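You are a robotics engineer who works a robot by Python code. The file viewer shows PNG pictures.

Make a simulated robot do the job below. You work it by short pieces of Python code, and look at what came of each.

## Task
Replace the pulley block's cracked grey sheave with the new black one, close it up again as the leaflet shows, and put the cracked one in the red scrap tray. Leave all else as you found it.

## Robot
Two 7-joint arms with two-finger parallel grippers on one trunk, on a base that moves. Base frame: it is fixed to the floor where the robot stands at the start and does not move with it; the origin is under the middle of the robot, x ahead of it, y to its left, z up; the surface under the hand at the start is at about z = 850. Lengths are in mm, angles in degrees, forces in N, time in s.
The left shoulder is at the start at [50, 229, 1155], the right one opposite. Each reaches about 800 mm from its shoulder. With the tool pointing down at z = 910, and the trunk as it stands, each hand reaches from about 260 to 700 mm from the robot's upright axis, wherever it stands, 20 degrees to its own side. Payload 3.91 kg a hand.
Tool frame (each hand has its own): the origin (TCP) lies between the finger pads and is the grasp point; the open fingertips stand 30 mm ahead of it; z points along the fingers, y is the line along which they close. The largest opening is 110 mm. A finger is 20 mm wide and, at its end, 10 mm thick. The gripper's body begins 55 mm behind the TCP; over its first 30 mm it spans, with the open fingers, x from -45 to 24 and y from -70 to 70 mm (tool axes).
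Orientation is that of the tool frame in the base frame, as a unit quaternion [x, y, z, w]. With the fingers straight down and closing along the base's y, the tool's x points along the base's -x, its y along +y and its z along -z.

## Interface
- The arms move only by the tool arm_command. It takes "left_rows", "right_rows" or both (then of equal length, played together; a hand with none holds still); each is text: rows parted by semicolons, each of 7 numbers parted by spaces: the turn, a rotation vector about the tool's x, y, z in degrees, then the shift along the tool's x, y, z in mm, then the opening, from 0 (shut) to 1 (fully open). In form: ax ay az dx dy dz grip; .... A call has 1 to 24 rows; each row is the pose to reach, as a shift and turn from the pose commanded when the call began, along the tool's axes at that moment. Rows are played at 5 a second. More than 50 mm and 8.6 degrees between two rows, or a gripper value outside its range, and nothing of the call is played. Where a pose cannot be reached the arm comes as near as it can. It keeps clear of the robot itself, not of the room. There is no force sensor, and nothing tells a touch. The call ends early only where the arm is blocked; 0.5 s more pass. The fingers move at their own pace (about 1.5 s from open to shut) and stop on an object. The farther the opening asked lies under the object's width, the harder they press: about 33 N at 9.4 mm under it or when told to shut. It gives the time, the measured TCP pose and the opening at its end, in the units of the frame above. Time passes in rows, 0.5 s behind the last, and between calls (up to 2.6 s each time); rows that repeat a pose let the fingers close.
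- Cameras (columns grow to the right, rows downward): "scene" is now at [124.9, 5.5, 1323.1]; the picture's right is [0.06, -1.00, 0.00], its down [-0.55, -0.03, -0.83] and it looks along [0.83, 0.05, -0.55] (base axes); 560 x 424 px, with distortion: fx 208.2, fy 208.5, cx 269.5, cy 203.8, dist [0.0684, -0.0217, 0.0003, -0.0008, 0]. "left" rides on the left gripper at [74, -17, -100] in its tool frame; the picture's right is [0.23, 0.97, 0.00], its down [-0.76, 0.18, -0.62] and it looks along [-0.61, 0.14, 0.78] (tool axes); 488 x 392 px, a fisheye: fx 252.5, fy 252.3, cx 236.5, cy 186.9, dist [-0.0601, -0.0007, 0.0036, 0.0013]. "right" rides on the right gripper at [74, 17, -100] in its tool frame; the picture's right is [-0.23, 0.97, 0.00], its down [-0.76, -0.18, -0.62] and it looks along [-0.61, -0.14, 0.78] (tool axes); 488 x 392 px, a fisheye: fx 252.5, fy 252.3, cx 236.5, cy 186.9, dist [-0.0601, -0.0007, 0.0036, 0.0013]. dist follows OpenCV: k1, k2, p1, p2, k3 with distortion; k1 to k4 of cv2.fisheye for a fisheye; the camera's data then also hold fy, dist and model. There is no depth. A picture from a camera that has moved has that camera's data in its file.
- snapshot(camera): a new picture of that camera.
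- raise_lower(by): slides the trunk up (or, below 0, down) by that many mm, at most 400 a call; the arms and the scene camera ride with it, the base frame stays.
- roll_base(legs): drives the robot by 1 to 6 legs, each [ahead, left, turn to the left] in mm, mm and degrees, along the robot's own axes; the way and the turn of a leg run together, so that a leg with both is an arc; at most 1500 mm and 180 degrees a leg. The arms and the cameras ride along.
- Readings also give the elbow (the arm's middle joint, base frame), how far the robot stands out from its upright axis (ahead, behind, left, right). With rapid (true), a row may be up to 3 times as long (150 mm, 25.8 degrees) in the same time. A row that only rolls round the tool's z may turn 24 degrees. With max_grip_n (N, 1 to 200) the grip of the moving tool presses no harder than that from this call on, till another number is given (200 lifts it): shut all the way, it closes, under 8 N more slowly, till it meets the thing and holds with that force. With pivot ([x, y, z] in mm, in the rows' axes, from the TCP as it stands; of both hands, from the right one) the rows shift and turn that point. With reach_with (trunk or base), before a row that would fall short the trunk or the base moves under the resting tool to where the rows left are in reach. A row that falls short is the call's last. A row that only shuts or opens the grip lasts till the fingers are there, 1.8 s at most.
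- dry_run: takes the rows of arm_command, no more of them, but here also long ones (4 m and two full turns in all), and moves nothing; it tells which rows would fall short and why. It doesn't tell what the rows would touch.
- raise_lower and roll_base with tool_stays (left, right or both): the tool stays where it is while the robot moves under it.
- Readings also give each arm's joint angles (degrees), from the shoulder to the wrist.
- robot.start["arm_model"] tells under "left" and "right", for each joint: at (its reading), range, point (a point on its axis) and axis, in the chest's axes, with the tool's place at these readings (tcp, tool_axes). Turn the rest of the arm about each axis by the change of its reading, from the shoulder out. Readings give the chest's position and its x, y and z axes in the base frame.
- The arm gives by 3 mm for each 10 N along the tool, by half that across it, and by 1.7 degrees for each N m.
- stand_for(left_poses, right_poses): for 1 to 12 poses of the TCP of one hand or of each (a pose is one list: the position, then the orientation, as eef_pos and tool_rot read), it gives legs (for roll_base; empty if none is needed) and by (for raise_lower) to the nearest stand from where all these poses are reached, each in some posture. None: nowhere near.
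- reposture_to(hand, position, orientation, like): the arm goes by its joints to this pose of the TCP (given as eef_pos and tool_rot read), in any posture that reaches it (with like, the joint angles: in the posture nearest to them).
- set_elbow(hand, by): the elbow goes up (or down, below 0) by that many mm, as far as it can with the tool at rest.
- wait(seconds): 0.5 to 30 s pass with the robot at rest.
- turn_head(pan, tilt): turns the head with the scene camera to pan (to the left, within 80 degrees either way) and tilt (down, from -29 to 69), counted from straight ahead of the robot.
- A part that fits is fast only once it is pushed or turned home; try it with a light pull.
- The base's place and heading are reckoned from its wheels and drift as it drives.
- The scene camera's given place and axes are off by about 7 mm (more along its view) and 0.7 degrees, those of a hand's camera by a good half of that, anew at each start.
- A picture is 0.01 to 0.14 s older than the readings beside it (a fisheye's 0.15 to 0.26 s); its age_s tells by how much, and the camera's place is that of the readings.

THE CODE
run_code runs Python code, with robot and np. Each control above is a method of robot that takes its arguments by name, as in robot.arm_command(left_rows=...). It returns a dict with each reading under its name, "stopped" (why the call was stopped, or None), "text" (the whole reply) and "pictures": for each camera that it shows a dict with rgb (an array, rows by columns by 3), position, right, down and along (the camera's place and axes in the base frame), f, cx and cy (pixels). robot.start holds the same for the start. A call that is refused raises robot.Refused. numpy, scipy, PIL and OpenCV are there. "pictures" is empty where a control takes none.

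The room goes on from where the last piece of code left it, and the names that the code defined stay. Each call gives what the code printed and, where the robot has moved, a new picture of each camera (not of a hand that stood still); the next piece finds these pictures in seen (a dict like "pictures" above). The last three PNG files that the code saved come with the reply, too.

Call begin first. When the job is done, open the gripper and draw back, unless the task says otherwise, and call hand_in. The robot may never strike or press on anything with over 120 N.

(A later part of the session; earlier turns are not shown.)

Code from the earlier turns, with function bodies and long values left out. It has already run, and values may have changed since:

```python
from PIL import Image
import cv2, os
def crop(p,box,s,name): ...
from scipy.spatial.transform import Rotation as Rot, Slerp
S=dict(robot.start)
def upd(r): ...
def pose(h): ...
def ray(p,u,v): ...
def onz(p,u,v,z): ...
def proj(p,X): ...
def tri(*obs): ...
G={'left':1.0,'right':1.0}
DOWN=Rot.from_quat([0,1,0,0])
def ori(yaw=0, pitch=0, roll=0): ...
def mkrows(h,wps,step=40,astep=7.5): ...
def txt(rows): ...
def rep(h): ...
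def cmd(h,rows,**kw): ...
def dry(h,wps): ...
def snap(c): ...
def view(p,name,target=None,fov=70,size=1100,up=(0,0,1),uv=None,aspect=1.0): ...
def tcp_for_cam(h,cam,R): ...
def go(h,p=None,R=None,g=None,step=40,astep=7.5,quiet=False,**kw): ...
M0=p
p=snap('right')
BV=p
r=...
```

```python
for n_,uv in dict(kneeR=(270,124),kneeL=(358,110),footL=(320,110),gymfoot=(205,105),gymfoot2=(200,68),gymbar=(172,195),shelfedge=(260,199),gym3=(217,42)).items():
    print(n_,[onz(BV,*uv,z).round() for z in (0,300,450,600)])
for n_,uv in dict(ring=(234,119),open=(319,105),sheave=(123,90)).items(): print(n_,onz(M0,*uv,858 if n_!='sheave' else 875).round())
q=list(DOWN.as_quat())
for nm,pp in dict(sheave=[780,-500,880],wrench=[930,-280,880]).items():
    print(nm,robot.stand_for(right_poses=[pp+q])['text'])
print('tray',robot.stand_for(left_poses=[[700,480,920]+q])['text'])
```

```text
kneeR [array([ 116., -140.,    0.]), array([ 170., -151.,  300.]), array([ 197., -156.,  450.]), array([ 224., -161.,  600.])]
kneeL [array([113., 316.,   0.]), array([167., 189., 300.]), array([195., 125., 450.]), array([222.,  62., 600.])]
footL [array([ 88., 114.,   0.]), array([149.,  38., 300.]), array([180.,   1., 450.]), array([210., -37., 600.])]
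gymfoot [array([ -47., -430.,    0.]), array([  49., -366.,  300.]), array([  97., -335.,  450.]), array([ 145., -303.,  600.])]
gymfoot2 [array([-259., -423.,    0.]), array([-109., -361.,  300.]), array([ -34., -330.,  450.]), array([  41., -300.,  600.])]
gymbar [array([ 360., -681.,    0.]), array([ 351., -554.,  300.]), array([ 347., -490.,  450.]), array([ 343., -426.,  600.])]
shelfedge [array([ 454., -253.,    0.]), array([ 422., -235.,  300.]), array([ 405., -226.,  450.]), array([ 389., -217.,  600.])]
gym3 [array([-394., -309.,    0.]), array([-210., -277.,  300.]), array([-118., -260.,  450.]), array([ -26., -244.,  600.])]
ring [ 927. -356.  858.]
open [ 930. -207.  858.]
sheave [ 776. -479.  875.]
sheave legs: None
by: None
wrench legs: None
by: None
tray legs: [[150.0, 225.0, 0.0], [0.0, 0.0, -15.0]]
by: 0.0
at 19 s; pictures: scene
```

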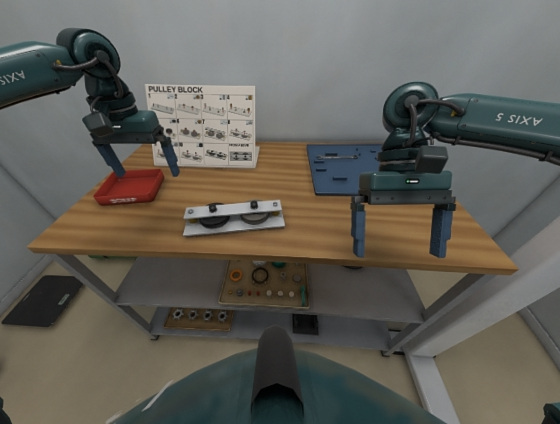

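```python
go('right',[330,-230,1090],ori(0,-35))
go('left',[420,300,1090],ori(0,0))
r=upd(robot.roll_base(legs=[[130,-40,0]])); print(r['text'])
p=snap('right'); BV=p
for n_,uv in dict(kneeR=(270,124)).items():
    print(n_,[onz(BV,*uv,z).round() for z in (0,300,450,600)])
```

```text
right t 19.9 pos [ 331.7 -231.1 1091.5] ypr [-0.2 35.2  0. ] w 110.2 J [111.4, 51.6, -100.4, 105.6, -45.5, 112.6, -119.8]
left t 20.9 pos [ 419.4  298.6 1091.1] ypr [0.1 0.  0. ] w 110.1 J [116.0, 62.0, -99.3, 106.8, -74.4, 99.7, -134.7]
t: 22.5
left_eef_pos: [548.2, 255.5, 1090.0]
left_tool_rot: [0.0, 1.0, 0.0, -0.001]
left_grip_width: 110.1
left_joint angles: [116.0, 62.0, -99.3, 106.8, -74.3, 99.8, -134.8]
left_elbow: [326.1, 452.5, 1225.0]
right_eef_pos: [459.0, -273.4, 1089.6]
right_tool_rot: [0.001, 0.954, 0.0, -0.3]
right_grip_width: 110.2
right_joint angles: [111.2, 51.7, -100.4, 106.0, -46.0, 112.1, -119.8]
right_elbow: [374.7, -500.6, 1231.5]
trunk travel left (down, up): [-377.0, 126.0]
robot x, y, heading: [127.9, -43.2, -0.2]
stands out: [497.0, 295.0, 559.0, 526.0]
chest position: [129.5, -40.3, 1156.7]
chest axes: [[1.0, -0.0019, -0.0003], [0.0019, 1.0, 0.0001], [0.0003, -0.0001, 1.0]]
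head pan, tilt: [-0.1, 41.9]
kneeR [array([ 249., -207.,    0.]), array([ 300., -219.,  300.]), array([ 326., -225.,  450.]), array([ 351., -231.,  600.])]
at 22 s; pictures: scene, right, left
```

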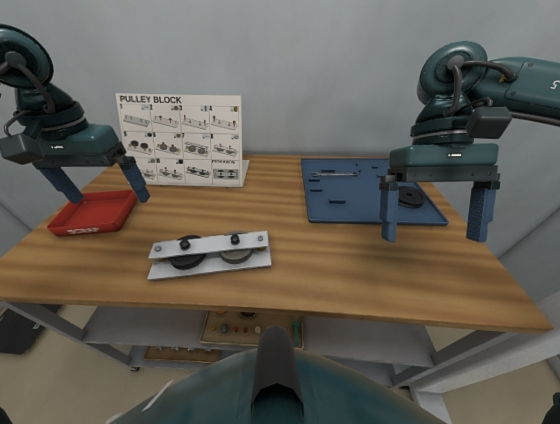

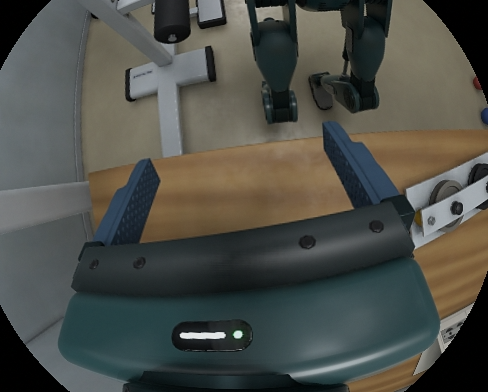

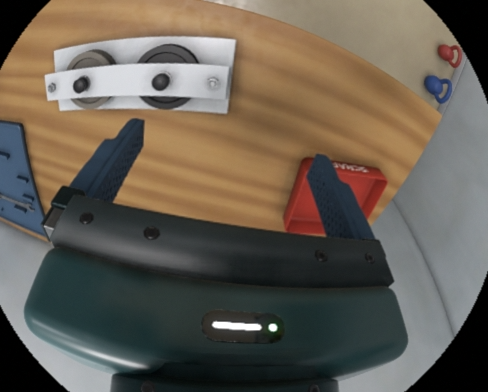

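```python
go('right',[500,-300,1060],ori(0,0))
for nm,w in dict(sheave=([776,-479,895],ori(0,0)),sheavehi=([776,-479,960],ori(0,0)),studL=([555,225,925],ori(0,0)),wrench=([930,-280,885],ori(0,35))).items():
    print(nm); dry('right',[w])
for nm,w in dict(tray=([690,470,930],ori(0,0)),studR=([585,-15,925],ori(0,0))).items():
    print(nm); dry('left',[w])
```

```text
right t 23.9 pos [ 499.6 -300.3 1062.9] ypr [-0.2  0.   0. ] w 110.2 J [113.1, 63.7, -97.9, 120.9, -74.7, 95.8, -122.6]
sheave
right hand would fall short: row 2 (row 2: joint 7 at its end (1 is at the shoulder); short by 72.0 mm and 0.0 degrees; no clear posture reaches the last pose from here; it does with the base 100.0 mm ahead and 0.0 to the left; it does with the tool turned by [0.0, -30.0, 0.0] degrees about the base axes; with reach_with the robot looks for a place from which the rows are in reach)
sheavehi
right hand would fall short: row 2 (row 2: joint 7 at its end (1 is at the shoulder); short by 67.0 mm and 0.0 degrees; no clear posture reaches the last pose from here; it does with the base 100.0 mm ahead and 0.0 to the left; it does with the tool turned by [0.0, -30.0, 0.0] degrees about the base axes; with reach_with the robot looks for a place from which the rows are in reach)
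studL
right hand would fall short: row 3 (row 3: the arm would meet the other arm; short by 81.0 mm and 0.0 degrees; no clear posture reaches the last pose from here; it does with the base 71.0 mm ahead and 71.0 to the left; it does with the tool turned by [30.0, 0.0, 0.0] degrees about the base axes; with reach_with the robot looks for a place from which the rows are in reach)
wrench
right hand would fall short: row 3 (row 3: joint 7 at its end (1 is at the shoulder); short by 54.0 mm and 4.0 degrees; no clear posture reaches the last pose from here; it does with the base 100.0 mm ahead and 0.0 to the left; with reach_with the robot looks for a place from which the rows are in reach)
tray
left hand would fall short: row 2 (row 2: joint 7 at its end (1 is at the shoulder); short by 68.0 mm and 0.0 degrees; another posture of the arm reaches the last pose; with reach_with the robot looks for a place from which the rows are in reach)
studR
every row is in reach
at 24 s; pictures: scene, right
```

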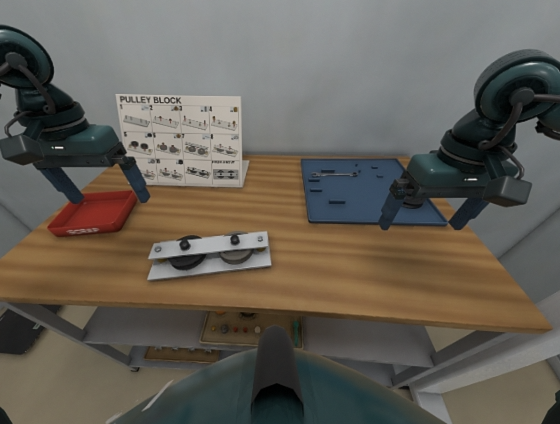

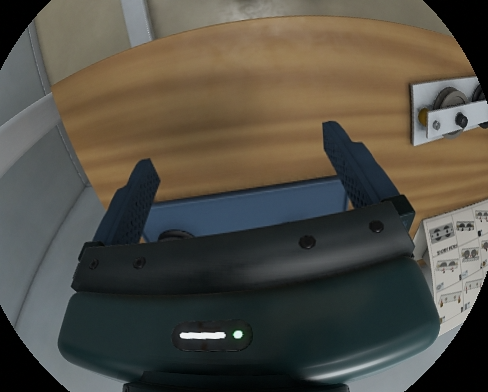

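```python
def shot(h):
    upd(robot.wait(seconds=0.6))
    p=dict(snap(h)); p['tcp'],p['R']=pose(h); p['h']=h
    return p
def yaw_of(h):
    return (pose(h)[1]*DOWN.inv()).as_euler('ZYX',degrees=True)[0]
CL=[]
go('left',[570,105,1020],ori(0,0)); CL.append(shot('left'))
print({k:v for k,v in CL[0].items() if k!='rgb'})
for y in (60,120,180,240,290):
    go('left',[570,105,1020],ori(y,0)); CL.append(shot('left'))
def sheet(ps,name,cols=3,s=1):
    ims=[p['rgb'] if isinstance(p,dict) else p for p in ps]
    while len(ims)%cols: ims.append(np.zeros_like(ims[0]))
    im=np.vstack([np.hstack(ims[i:i+cols]) for i in range(0,len(ims),cols)])
    Image.fromarray(im).resize((int(im.shape[1]*s),int(im.shape[0]*s)),Image.BICUBIC).save(name)
sheet(CL,'a.png')
```

```text
left t 25.4 pos [ 568.8  106.3 1019.6] ypr [0.  0.1 0.1] w 110.1 J [106.3, 39.2, -100.8, 105.2, -77.8, 86.6, -115.5]
{'position': array([ 496.9,   87.2, 1120.6]), 'right': array([-0.2261,  0.9741,  0.0012]), 'down': array([0.7642, 0.1766, 0.6203]), 'along': array([ 0.604 ,  0.1412, -0.7843]), 'f': 252.5, 'cx': 236.5, 'cy': 186.9, 'fy': 252.3, 'dist': array([-0.0601, -0.0007,  0.0036,  0.0013]), 'model': 'fisheye', 'age_s': 0.189, 'tcp': array([ 568.8,  106.4, 1019.9]), 'R': Rotation.from_matrix(array([[-0.999998,  0.      , -0.002   ],
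                            [ 0.      ,  1.      ,  0.      ],
                            [ 0.002   ,  0.      , -0.999998]])), 'h': 'left'}
left t 28.3 pos [ 570.7  104.3 1018.4] ypr [59.8 -0.  -0.2] w 110.1 J [109.5, 38.4, -105.2, 105.1, -76.1, 83.5, -55.9]
left t 31.0 pos [ 570.4  105.3 1022.7] ypr [ 1.203e+02 -1.000e-01 -1.000e-01] w 110.1 J [113.1, 37.7, -109.1, 105.1, -73.6, 81.3, 3.4]
left t 33.8 pos [ 570.2  104.4 1018. ] ypr [-1.798e+02 -1.000e-01  2.000e-01] w 110.1 J [117.3, 36.2, -115.1, 105.1, -70.5, 77.1, 62.3]
left t 36.3 pos [ 570.4  104.8 1020.4] ypr [-1.201e+02 -1.000e-01  2.000e-01] w 110.1 J [122.1, 34.5, -121.0, 105.1, -66.8, 73.2, 120.0]
left t 38.6 pos [ 568.9  106.3 1019.7] ypr [-70.    0.3   0.2] w 110.1 J [126.8, 31.7, -127.4, 105.5, -62.9, 68.8, 168.6]
at 39 s; pictures: scene, left, a.png
```

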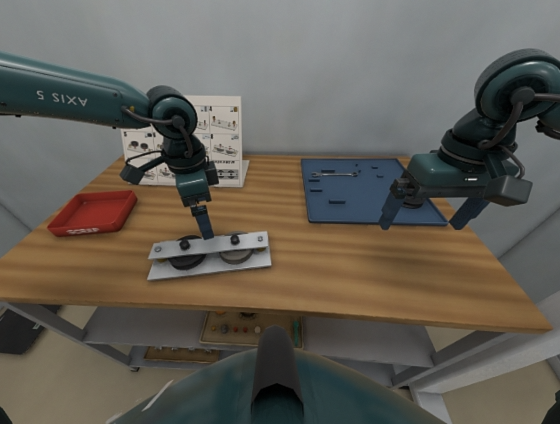

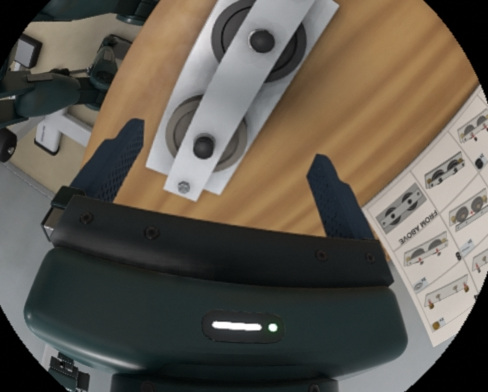

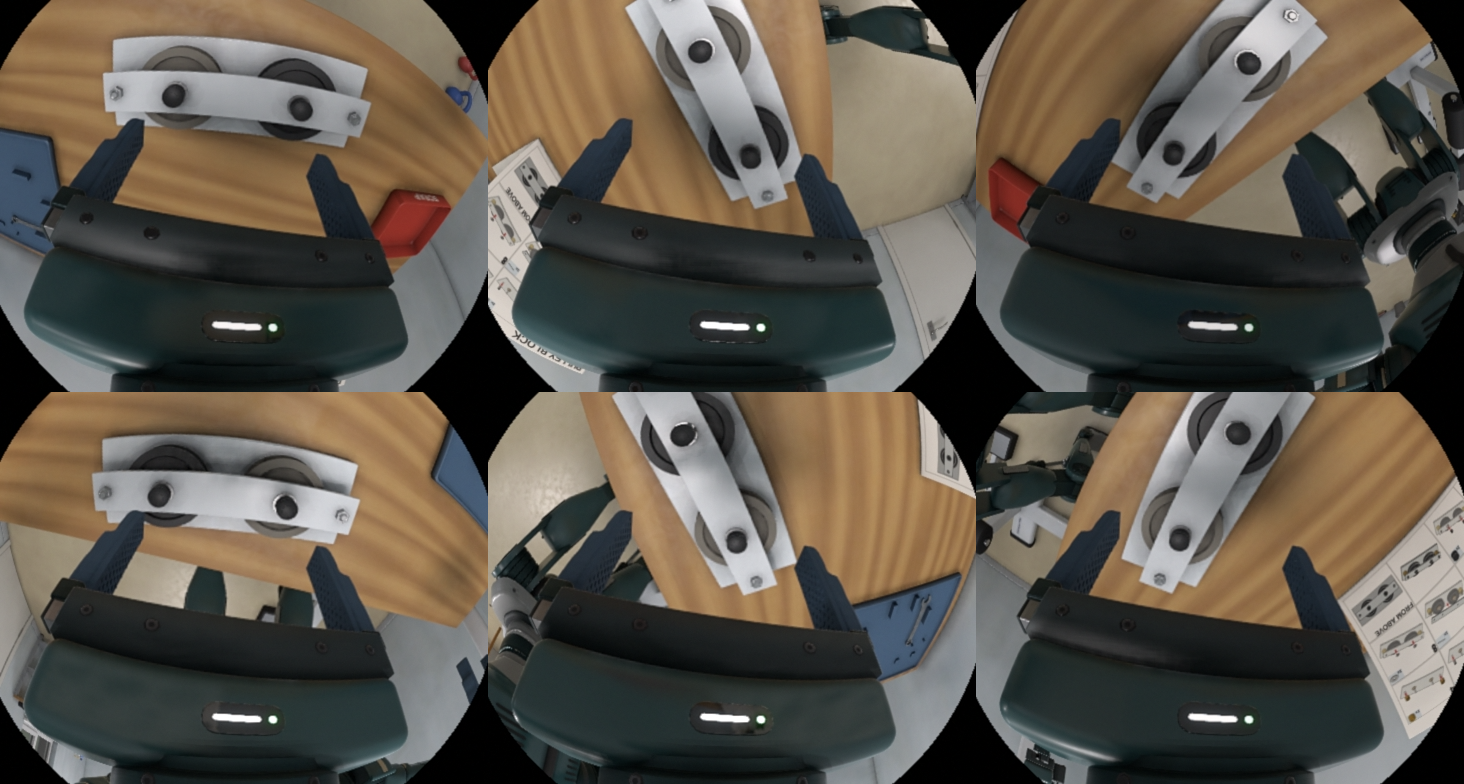

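```python
np.set_printoptions(suppress=True,precision=2,linewidth=160)
def camR(p): 
    M=np.array([p['right'],p['down'],p['along']]).T
    return Rot.from_matrix(M)
R00=None
for p in CL:
    rel=p['R'].inv()*camR(p)
    R00=R00 or rel if R00 is None else R00
    print(p['R'].inv().apply(p['position']-p['tcp']), (R00.inv()*rel).as_rotvec(degrees=True))
for i in range(3):
    q=snap('left'); print(q['position'],q['along']*100)
r=robot.snapshot(camera='left'); print(r['text'])
```

```text
[  72.1   -19.2  -100.56] [0. 0. 0.]
[  73.03  -18.38 -100.41] [-0.11 -0.05 -0.12]
[ 74.   -17.32 -97.94] [-0.1  -0.01 -0.11]
[ 74.67 -17.4  -98.45] [-0.1  -0.02  0.02]
[ 74.07 -16.43 -99.02] [-0.04 -0.02 -0.11]
[ 73.82 -17.   -98.19] [-0.03  0.05 -0.15]
[ 527.3  169.7 1118. ] [ 34.29 -51.78 -78.37]
[ 527.3  169.7 1118. ] [ 34.29 -51.78 -78.37]
[ 527.3  169.7 1118. ] [ 34.29 -51.78 -78.37]
taken
at 39 s; pictures: none, as the robot has not moved
```

```python
a,b=CL[0],CL[3]
pts=dict(tFR=((104,73),(351,143)),tBR=((105,110),(360,108)),tFL=((370,102),(95,119)),tBL=((361,137),(93,81)),bFR=((113,39),(337,152)),bBR=((116,124),(358,72)),bFL=((367,68),(108,132)),bBL=((345,147),(103,47)),capR=((174,96),(285,117)),capL=((299,109),(159,104)),nutR=((117,93),(342,124)),nutL=((355,118),(105,101)))
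for k,(u,v) in pts.items(): print(k,*tri((a,*u),(b,*v)))
crop(a,(90,20,390,160),5,'a.png'); crop(b,(80,30,380,170),5,'b.png')
```

```text
tFR [559.72 -28.34 894.88] [3.0245994118366357, 3.0245994118365713]
tBR [600.52 -23.92 893.4 ] [5.360444778070853, 5.360444778070828]
tFL [530.37 242.83 895.2 ] [5.086878639685939, 5.08687863968603]
tBL [572.26 248.42 894.62] [2.723582382489298, 2.723582382489338]
bFR [528.21 -39.01 859.12] [3.2822487421213165, 3.2822487421215114]
bBR [634.33 -25.89 857.7 ] [5.793908092656275, 5.793908092656235]
bFL [497.17 243.15 862.25] [4.887672270896107, 4.887672270896033]
bBL [603.15 255.83 862.32] [3.3713408940067793, 3.3713408940067193]
capR [571.45  53.77 907.85] [5.71327375072208, 5.713273750722074]
capL [560.09 167.24 906.1 ] [5.9092266518295595, 5.909226651829402]
nutR [578.31  -7.82 898.8 ] [4.957973113964218, 4.957973113964198]
nutL [552.98 229.93 897.97] [3.8508625597542716, 3.8508625597542694]
at 39 s; pictures: a.png, b.png
```

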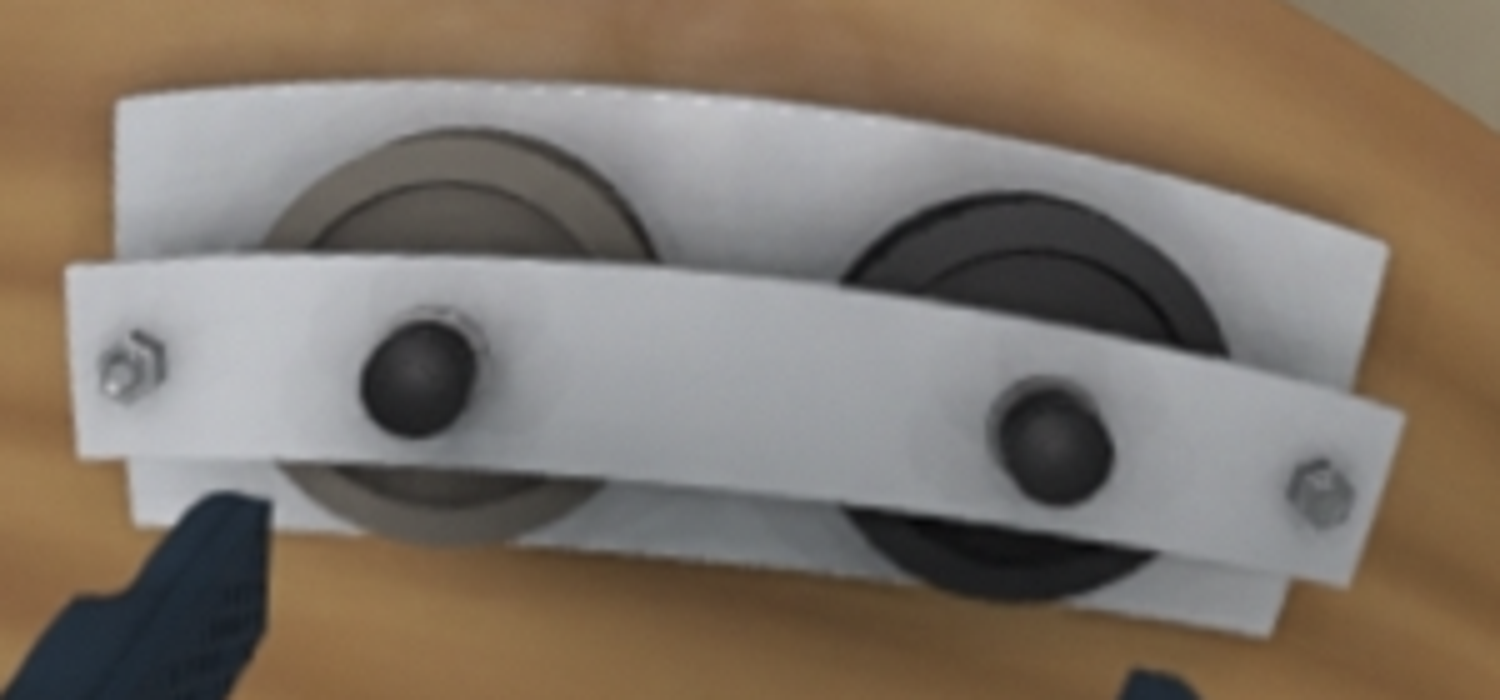

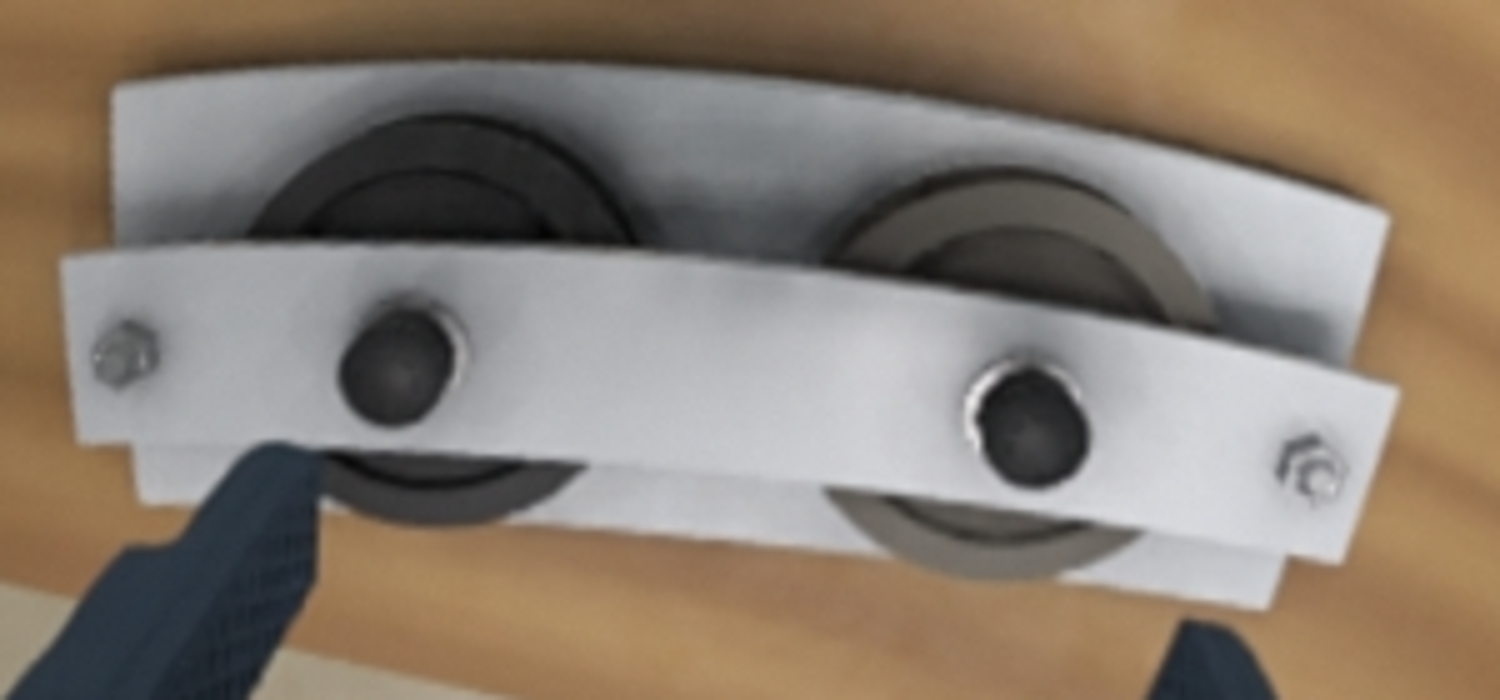

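```python
C={h:pose(h) for h in ('left','right')}   # dead-reckoned commanded pose
def mkrows(h,wps,step=40,astep=7.5,rstep=20):
    p0,R0=C[h]; rows=[]; poses=[]; pp,Rp=p0,R0; g=G[h]
    for w in wps:
        p=pp if w[0] is None else np.array(w[0],float); R=Rp if w[1] is None else w[1]
        if len(w)>2 and w[2] is not None: g=w[2]
        rv=(Rp.inv()*R).as_rotvec(degrees=True)
        pure=np.hypot(rv[0],rv[1])<0.01 and np.linalg.norm(p-pp)<0.01
        n=max(1,int(np.ceil(np.linalg.norm(p-pp)/step-1e-6)),int(np.ceil(np.linalg.norm(rv)/(rstep if pure else astep)-1e-6)))
        for i in range(1,n+1):
            pi=pp+(p-pp)*i/n; Ri=Rp*Rot.from_rotvec(rv*i/n,degrees=True)
            poses.append((pi,Ri,g))
        pp,Rp=p,R
    return poses
def torows(h,poses):
    p0,R0=C[h]
    return [list((R0.inv()*Ri).as_rotvec(degrees=True))+list(R0.inv().apply(pi-p0))+[g] for pi,Ri,g in poses]
def txt(rows): return '; '.join(' '.join('%.4f'%x for x in r) for r in rows)
class Halt(Exception): pass
def play(h,poses,**kw):
    for i in range(0,len(poses),24):
        ch=poses[i:i+24]
        r=upd(robot.arm_command(**{h+'_rows':txt(torows(h,ch))},**kw)); G[h]=ch[-1][2]
        C[h]=(ch[-1][0],ch[-1][1])
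        p1,R1=pose(h)
        if r['stopped'] or 'short' in r['text']:
            print('!!',r['stopped'],r['text'][:500]); C[h]=pose(h); raise Halt()
        if np.linalg.norm(p1-C[h][0])>6 or (R1.inv()*C[h][1]).magnitude()>0.05:
            print('!! off',(p1-C[h][0]).round(1),np.degrees((R1.inv()*C[h][1]).magnitude()))
    return r
def rep(h):
    p,R=pose(h); e=(C[h][1]*DOWN.inv()).as_euler('ZYX',degrees=True)
    print(h,'t',S['t'],'cmd',C[h][0].round(1),e.round(1),'err',(p-C[h][0]).round(1),(R*C[h][1].inv()).as_rotvec(degrees=True).round(1),'w',S[h+'_grip_width'],'J7',S[h+'_joint angles'][-1])
def go(h,p=None,R=None,g=None,step=40,astep=7.5,rstep=20,quiet=False,**kw):
    r=play(h,mkrows(h,[(p,R,g)],step,astep,rstep),**kw)
    if not quiet: rep(h)
    return r
def dry(h,wps):
    print(robot.dry_run(**{h+'_rows':txt(torows(h,mkrows(h,wps,step=200,astep=45,rstep=45)))})['text'])
def shot(h,w=0.5):
    if w: upd(robot.wait(seconds=w))
    p=dict(snap(h)); p['tcp'],p['R']=pose(h); p['h']=h; p['C']=C[h]; p['w']=S[h+'_grip_width']
    return p
CL2=[]
for pp,y,pt in [([570,105,980],270,0),([570,60,975],186,0),([550,150,1000],186,-15),([566,110,980],96,0),([566,160,975],6,0),([560,60,975],6,0),([560,110,1000],6,20),([590,110,1060],6,-15),([566,110,1020],6,0)]:
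    if abs(y-yaw_of('left')%360)>100 and y<100: go('left',None,ori(y+45,0),quiet=True)
    go('left',pp,ori(y,pt)); CL2.append(shot('left'))
sheet(CL2,'a.png')
```

```text
left t 40.2 cmd [570. 105. 980.] [-90.   0.   0.] err [ 1.8 -1.2  1. ] [-0.3  0.2 -0. ] w 110.1 J7 150.6
left t 43.4 cmd [570.  60. 975.] [-174.    0.    0.] err [ 0.6 -0.3 -0.7] [-0.   0.3 -0. ] w 110.1 J7 73.1
left t 45.0 cmd [ 550.  150. 1000.] [-174.   15.    0.] err [ 1.3 -0.4 -0.1] [-0.3  0.   0.1] w 110.1 J7 78.5
left t 48.5 cmd [566. 110. 980.] [96.  0.  0.] err [-0.1 -1.3  0.2] [-0.2  0.3  0.2] w 110.1 J7 -20.4
left t 51.8 cmd [566. 160. 975.] [6. 0. 0.] err [ 1.3 -0.8 -0.9] [-0.1  0.2 -0.3] w 110.1 J7 -115.9
left t 53.3 cmd [560.  60. 975.] [6. 0. 0.] err [ 0.4 -0.4 -0.2] [-0.   0.2  0.1] w 110.1 J7 -103.2
left t 54.8 cmd [ 560.  110. 1000.] [  6. -20.   0.] err [ 0.3 -1.   1.1] [-0.3 -0.1 -0.1] w 110.1 J7 -92.8
left t 56.7 cmd [ 590.  110. 1060.] [ 6. 15.  0.] err [ 0.6 -1.   0.7] [ 0.2  0.3 -0.1] w 110.1 J7 -123.1
left t 58.0 cmd [ 566.  110. 1020.] [6. 0. 0.] err [-0.1 -1.7  1.5] [ 0.2 -0.1  0.1] w 110.1 J7 -110.6
at 58 s; pictures: scene, left, a.png
```

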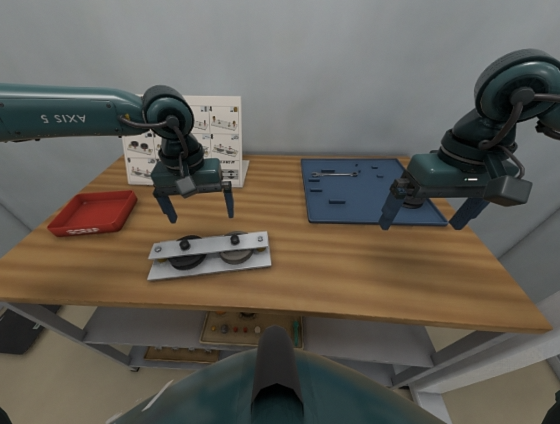

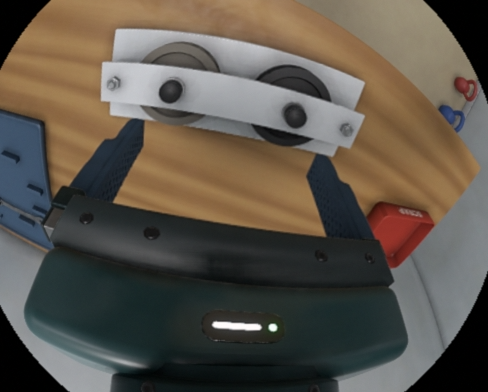

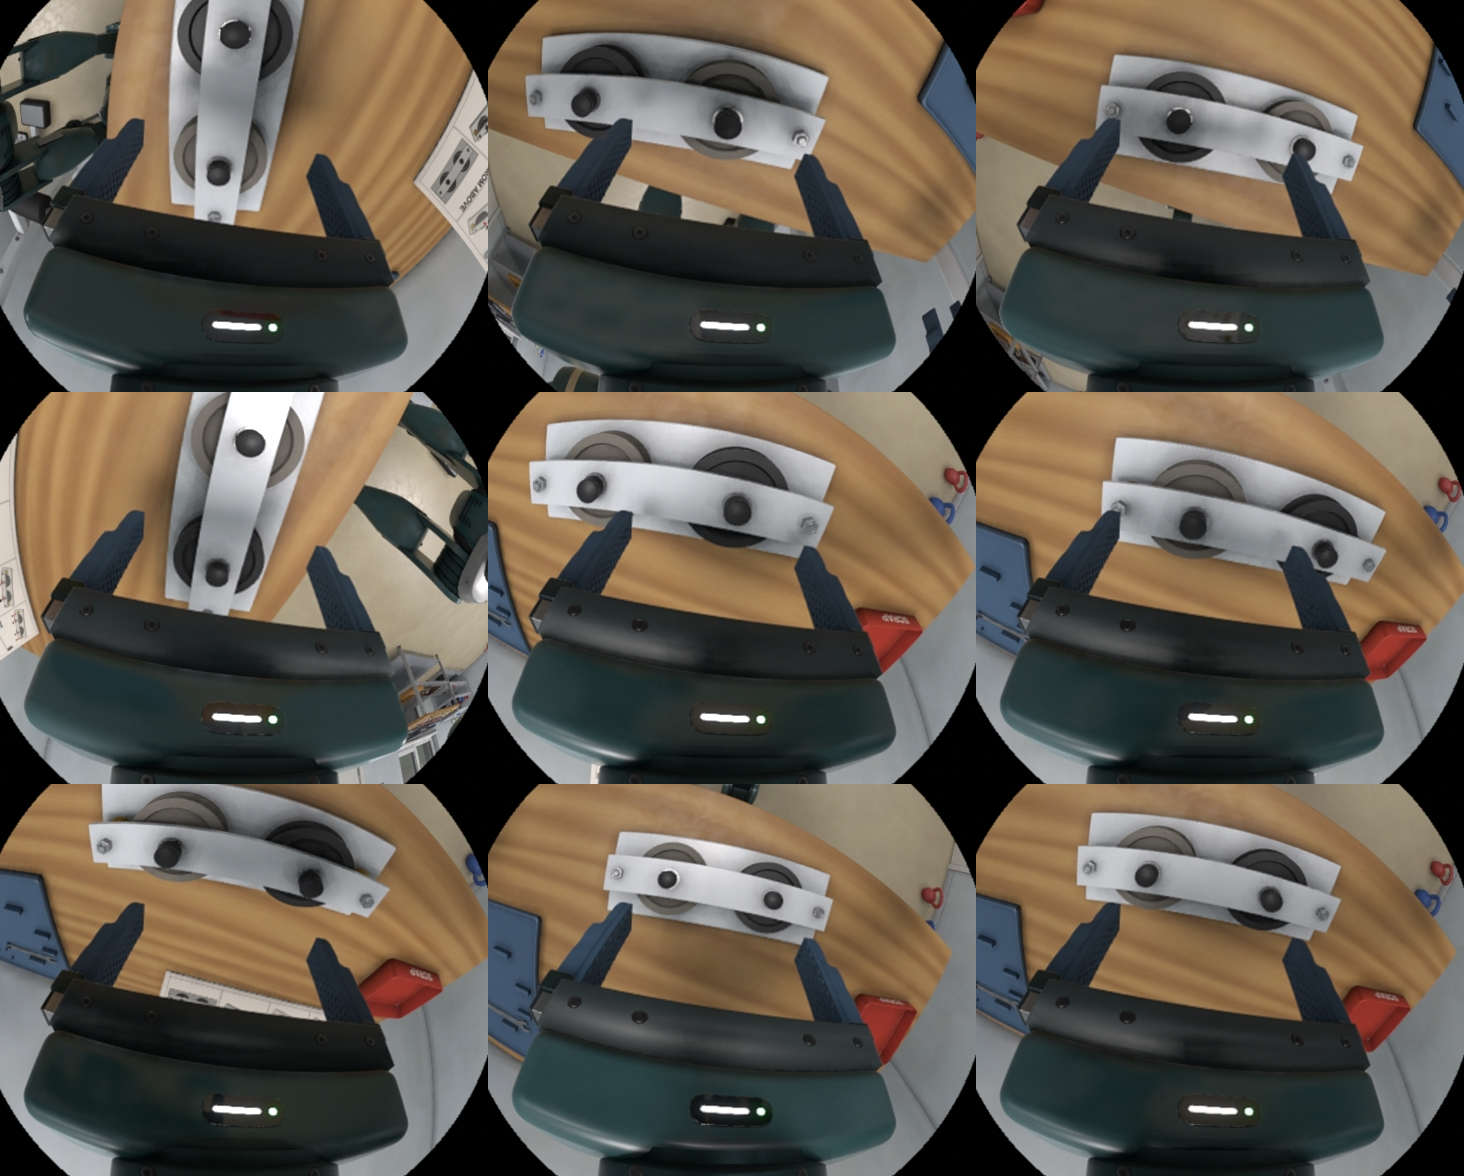

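```python
from scipy.optimize import least_squares
from scipy.ndimage import map_coordinates, gaussian_filter
def nomR(h):
    s=1 if h=='left' else -1
    ps=[p for p in (CL+CL2 if h=='left' else CR)]
    return Rot.concatenate([p['R'].inv()*camR(p) for p in ps]).mean()
NOM={'left':(np.array([74,-17,-100.]),nomR('left'))}
def toolpose(p,src):
    if src=='cam':
        t,Rm=NOM[p['h']]; R=camR(p)*Rm.inv(); return np.array(p['position'])-R.apply(t),R
    if src=='tcp': return p['tcp'],p['R']
    return p['C']
def withcam(p,m,src='cam',tp=None):
    t,Rm=NOM[p['h']]; T,R=toolpose(p,src) if tp is None else tp
    Rc=(R*Rm*Rot.from_rotvec(m[3:6],degrees=True)).as_matrix()
    q=dict(p); q['position']=T+R.apply(t+m[:3]); q['right'],q['down'],q['along']=Rc.T
    return q
def b2w(b,X):
    return Rot.from_euler('z',b[2],degrees=True).apply(np.atleast_2d(X))+np.array([b[0],b[1],0])
# b: x,y,yaw, topL,topW,topZ, baseL,baseW,baseZ, topdx, topdy, topdyaw
def rect_samples(n_long=50,n_short=8):
    out=[]
    for s in(-1,1):
        for t in np.linspace(-.96,.96,n_long): out.append((s,t,s,0))
        for t in np.linspace(-.85,.85,n_short): out.append((t,s,0,s))
    return np.array(out)
RS=rect_samples(); RSb=rect_samples(50,18)
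def model_pts(b,top=True):
    Xs=[];Ns=[];ids=[]
    if top:
        X=np.c_[RS[:,0]*b[4]/2,RS[:,1]*b[3]/2,np.full(len(RS),b[5])]
        Rt=Rot.from_euler('z',b[11],degrees=True); X=Rt.apply(X)+[b[9],b[10],0]
        Xs.append(X);Ns.append(np.c_[RS[:,2:4],np.zeros(len(RS))]);ids+= [0]*len(RS)
    X=np.c_[RSb[:,0]*b[7]/2,RSb[:,1]*b[6]/2,np.full(len(RSb),b[8])]
    Xs.append(X);Ns.append(np.c_[RSb[:,2:4],np.zeros(len(RSb))]);ids+=[1]*len(RSb)
    return b2w(b,np.vstack(Xs)),Rot.from_euler('z',b[2],degrees=True).apply(np.vstack(Ns)),np.array(ids)
def handmask(p):
    m=np.zeros(p['rgb'].shape[:2],np.uint8); w=p.get('w',110)/2
    t,Rm=NOM[p['h']]; q=withcam(p,MT[p['h']],tp=(np.zeros(3),Rot.identity()))
    for s in(-1,1):
        X=[(x,s*y,z) for x in(-12,12) for y,z in((w-1,31),(w+11,31),(w+20,-5),(w+22,-55),(w-1,-55))]
        cv2.fillConvexPoly(m,cv2.convexHull(proj(q,X).astype(np.int32)),1)
    poly=[(0,190),(70,190),(250,218),(400,236),(487,240),(487,391),(0,391)]
    if p['h']=='right': poly=[(0,240),(80,238),(240,220),(410,196),(487,190),(487,391),(0,391)]
    cv2.fillPoly(m,[np.array(poly,np.int32)],1)
    vv,uu=np.mgrid[:392,:488]; m[np.hypot(uu-243.5,vv-195.5)>262]=1; m[:3]=1; m[:,:3]=1; m[:,-3:]=1
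    return cv2.dilate(m,np.ones((7,7),np.uint8))
MT={'left':np.zeros(6),'right':np.zeros(6)}
def find_edges(img,uv,nn,rng,pol=-1,thr=8):
    s=np.arange(-rng,rng+.01,.25)
    U=uv[:,None,:]+s[None,:,None]*nn[:,None,:]
    tt=np.c_[-nn[:,1],nn[:,0]]
    v=sum(map_coordinates(img,[U[...,1]+k*tt[:,1:2],U[...,0]+k*tt[:,0:1]],order=3,mode='nearest',prefilter=False) for k in(-1,0,1))/3
    g=np.gradient(v,.25,axis=1); g=g*pol if pol else np.abs(g)
    i=np.argmax(g,1); ok=(i>0)&(i<len(s)-1); i=np.clip(i,1,len(s)-2); k=np.arange(len(i))
    a,b_,c=g[k,i-1],g[k,i],g[k,i+1]; d=s[i]+.25*np.clip(.5*(a-c)/np.minimum(a-2*b_+c,-1e-9),-1,1)
    return uv+d[:,None]*nn, ok&(b_>thr), b_
def observe(p,q,b,rng,top=True):
    X,N,ids=model_pts(b,top)
    uv=proj(q,X); T=np.cross(N,[0,0,1]); tt=proj(q,X+T)-uv; tt/=np.linalg.norm(tt,axis=1)[:,None]
    nn=np.c_[-tt[:,1],tt[:,0]]; nn*=np.sign(((proj(q,X+N)-uv)*nn).sum(1))[:,None]
    if 'mask' not in p: p['mask']=handmask(p)
    ok=(uv[:,0]>3)&(uv[:,0]<484)&(uv[:,1]>3)&(uv[:,1]<388)
    ok[ok]=p['mask'][uv[ok,1].astype(int),uv[ok,0].astype(int)]==0
    D=q['position']-X
    ok&=((D*N).sum(1)/D[:,2]<0.06)   # side face hidden
    Ri=Rot.from_euler('z',-b[2],degrees=True)
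    def atz(z): return Ri.apply(X+D*((z-X[:,2])/D[:,2])[:,None]-[b[0],b[1],0])
    if top:
        A=atz(b[5]); ok&=~((ids==1)&(np.abs(A[:,0])<b[4]/2+5)&(np.abs(A[:,1])<b[3]/2+5))
        A=atz(b[5]+14)
        for y in(-57,57,-120,120): ok&=~(np.hypot(A[:,0],A[:,1]-y)<(17 if abs(y)<60 else 9))
    for z in (868,886):
        A=atz(z)
        for y in(-57,57): ok&=~((ids==1)&(np.hypot(A[:,0],A[:,1]-y)<49))
        for y in(-120,120): ok&=~((ids==1)&(np.hypot(A[:,0],A[:,1]-y)<15))
    e,good,st=find_edges(p['rgb'][...,2].astype(float),uv,nn,rng,thr=7)
    ok&=good
    return np.where(ok)[0],e[ok],nn[ok]
def fit(ps,b,m,src,rngs=(9,4,2,2),freeb=None,freem=True,verbose=True):
    b=np.array(b,float);m=np.array(m,float); freeb=list(range(12)) if freeb is None else freeb
    for rng in rngs:
        obs=[observe(p,withcam(p,m,src),b,rng) for p in ps]
        def un(x):
            bb=b.copy(); bb[freeb]=x[:len(freeb)]; return bb,(x[len(freeb):] if freem else m)
        def res(x,split=False):
            bb,mm=un(x); X=model_pts(bb)[0]
            r=[((proj(withcam(p,mm,src),X[i])-e)*n_).sum(1) for p,(i,e,n_) in zip(ps,obs)]
            return r if split else np.concatenate(r)
        s=least_squares(res,np.r_[b[freeb],m if freem else []],loss='soft_l1',f_scale=0.4)
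        b,m=un(s.x); r=res(s.x,True)
    if verbose: print(src,'b',b,'m',m,'\n  rms',np.array([np.sqrt(np.mean(x**2)) for x in r]),[len(x) for x in r])
    return b,m
b0=[565.5,110,6.08,274,42,894.5,284,107,860,0,0,0]
m0=[0,4,0,0,0,0]
for src in('cam','tcp','cmd'):
    bb,mm=fit(CL2,b0,m0,src)
```

```text
cam b [565.35 111.03   5.87 277.84  43.75 896.33 290.03 109.67 860.21   0.04  -0.07  -0.05] m [-0.09  2.76 -6.71  0.58  0.17  0.71] 
  rms [0.33 0.36 0.31 0.31 0.28 0.39 0.29 0.39 0.32] [146, 68, 165, 144, 130, 54, 71, 215, 92]
tcp b [565.1  111.47   6.09 278.59  43.8  897.23 287.97 109.   863.07  -0.08  -0.02  -0.06] m [ 2.39  2.97 -6.57 -0.19  0.09  0.38] 
  rms [0.23 0.69 0.27 0.19 0.42 0.27 0.37 0.19 0.55] [154, 67, 116, 146, 79, 54, 73, 215, 92]
cmd b [564.76 112.71   6.36 279.55  43.89 896.1  288.54 109.22 862.12  -0.24  -0.     0.  ] m [ 3.84  2.94 -5.88 -0.47  0.31  0.07] 
  rms [0.3  0.29 0.25 0.22 0.42 0.42 0.28 0.3  0.5 ] [149, 69, 118, 146, 81, 54, 71, 212, 90]
at 58 s; pictures: none, as the robot has not moved
```

```python
bb,mm=fit(CL+CL2,[565.35,111.03,5.87,278,43.75,896.33,290,109.67,860.21,0,0,0],[-0.09,2.76,-6.71,0.58,0.17,0.71],'cam',rngs=(4,3,2,2))
b2,m2=fit(CL+CL2,bb,mm,'tcp',rngs=(4,3,2,2))
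b3,m3=fit(CL2,bb,mm,'cmd',rngs=(4,3,2,2))
def overlay(p,q,b,s=2,top=True,extra=None):
    im=cv2.resize(p['rgb'],None,fx=s,fy=s,interpolation=cv2.INTER_CUBIC).copy()
    X=model_pts(b,top)[0]; i,e,n_=observe(p,q,b,2,top)
    for u in proj(q,X): cv2.circle(im,tuple(((u+.5)*s-.5).round().astype(int)),1,(255,0,0),-1)
    for u in e: cv2.circle(im,tuple(((u+.5)*s-.5).round().astype(int)),1,(0,255,0),-1)
    return im[:240*s]
sheet([overlay(p,withcam(p,mm,'cam'),bb) for p in CL2[:6]],'a.png',cols=2)
```

```text
cam b [565.66 111.1    5.94 281.04  44.07 894.25 291.43 110.37 859.14  -0.1   -0.02  -0.05] m [ 3.34  2.24 -6.44 -0.09  0.27  0.58] 
  rms [0.45 0.77 0.18 0.61 0.34 1.24 0.37 0.3  0.34 0.89 0.39 0.84 0.22 0.44 0.2 ] [89, 177, 125, 79, 131, 172, 150, 71, 117, 144, 80, 53, 72, 213, 91]
tcp b [564.94 111.57   5.99 278.68  43.87 897.44 288.49 109.24 862.95  -0.09  -0.02  -0.04] m [ 1.82  2.91 -6.94 -0.06  0.14  0.48] 
  rms [0.29 0.29 0.34 0.24 0.32 0.49 0.44 0.61 0.23 0.21 0.47 0.43 0.38 0.21 0.46] [90, 176, 124, 80, 131, 173, 155, 68, 117, 146, 79, 54, 74, 215, 92]
cmd b [564.76 112.71   6.36 279.55  43.89 896.1  288.54 109.22 862.12  -0.24  -0.     0.  ] m [ 3.84  2.94 -5.88 -0.47  0.31  0.07] 
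  rms [0.3  0.29 0.25 0.22 0.42 0.42 0.28 0.3  0.5 ] [149, 69, 118, 146, 81, 54, 71, 212, 90]
at 58 s; pictures: a.png
```

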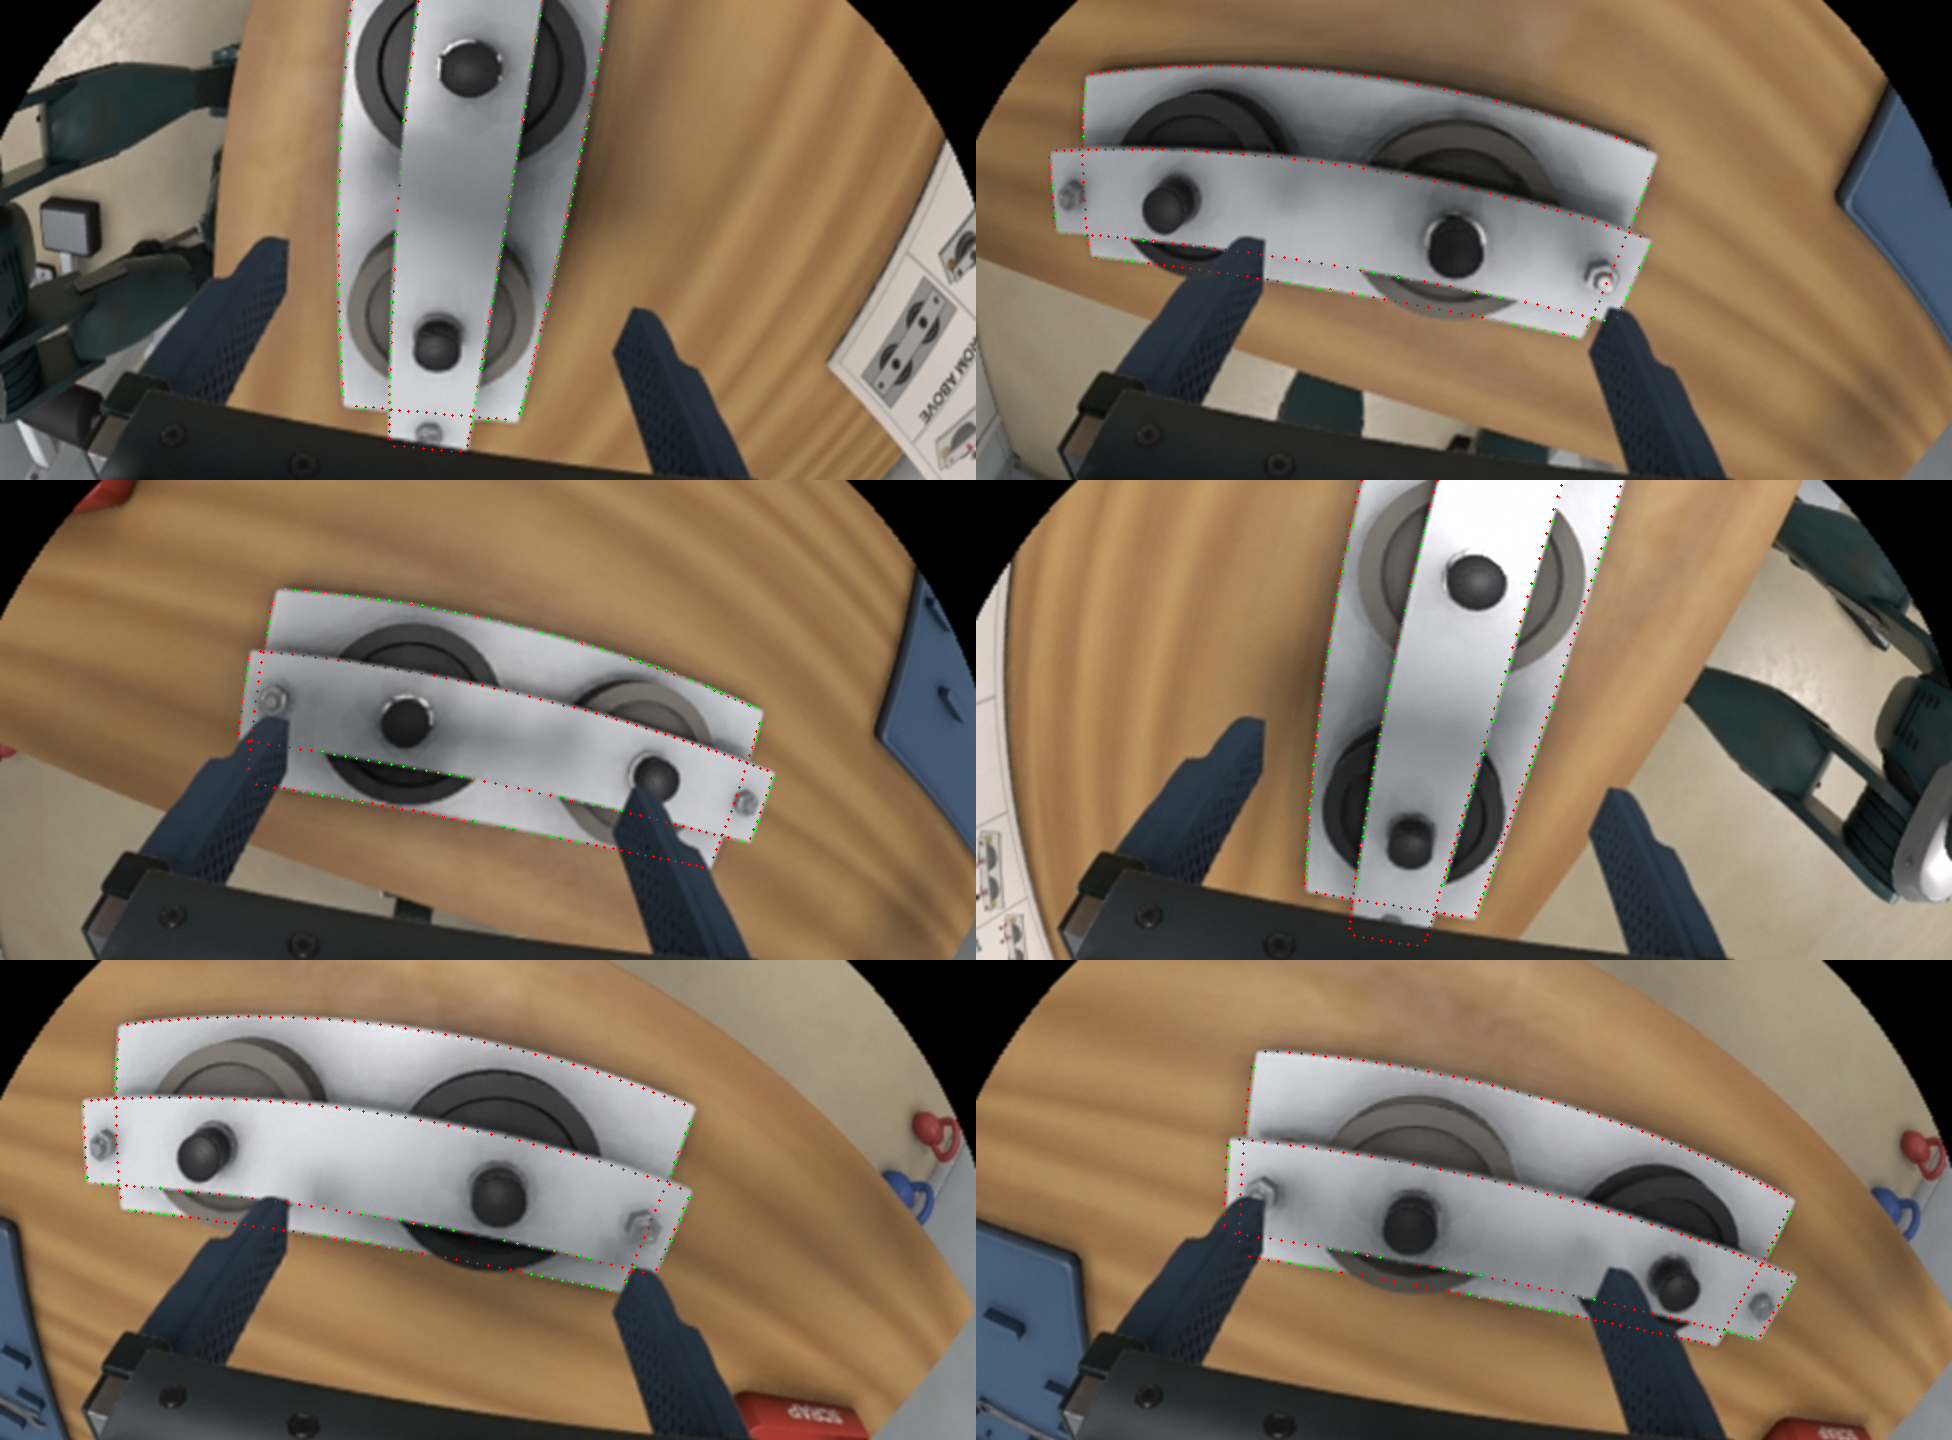

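```python
MT['left']=m2.copy()
FS=[]
go('left',[560,330,1000],ori(6,0))
for g in (0.5,0.2,0.0):
    go('left',g=g); FS.append(shot('left'))
def toolcam(p,m=None): return withcam(p,MT[p['h']] if m is None else m,tp=(np.zeros(3),Rot.identity()))
def zoom(p,box,s,pts=None,lines=None,gam=1.0):
    im=p['rgb'][box[1]:box[3],box[0]:box[2]]
    im=(255*(im/255.)**gam).astype(np.uint8)
    im=cv2.resize(im,None,fx=s,fy=s,interpolation=cv2.INTER_CUBIC).copy()
    f=lambda u:((np.array(u)-box[:2]+.5)*s-.5)
    if pts is not None:
        for u in pts: cv2.circle(im,tuple(f(u).round().astype(int)),2,(255,0,0),-1)
    for L in (lines or []):
        cv2.polylines(im,[(f(L)*16).round().astype(np.int32)],False,(0,255,0),1,cv2.LINE_AA,4)
    return im
ims=[]
for p in FS:
    w=p['w']/2; q=toolcam(p)
    X=[(x,s*y,z) for s in(-1,1) for x in(-10,10) for y,z in((w,30),(w+10,30),(w,0))]
    ims.append(zoom(p,(140,100,330,200),7,proj(q,X),gam=0.6))
sheet(ims,'a.png',cols=1)
```

```text
left t 60.1 cmd [ 560.  330. 1000.] [6. 0. 0.] err [-0.6 -1.3 -0.4] [-0.1  0.1 -0. ] w 110.1 J7 -141.9
left t 61.0 cmd [ 560.  330. 1000.] [6. 0. 0.] err [-0.5 -1.5 -0.3] [-0.   0.1 -0. ] w 54.7 J7 -141.8
left t 62.3 cmd [ 560.  330. 1000.] [6. 0. 0.] err [-0.5 -1.6 -0.3] [-0.   0.1 -0. ] w 21.5 J7 -141.8
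left t 63.6 cmd [ 560.  330. 1000.] [6. 0. 0.] err [-0.5 -1.6 -0.3] [-0.   0.1 -0. ] w 0.2 J7 -141.8
at 64 s; pictures: scene, left
```

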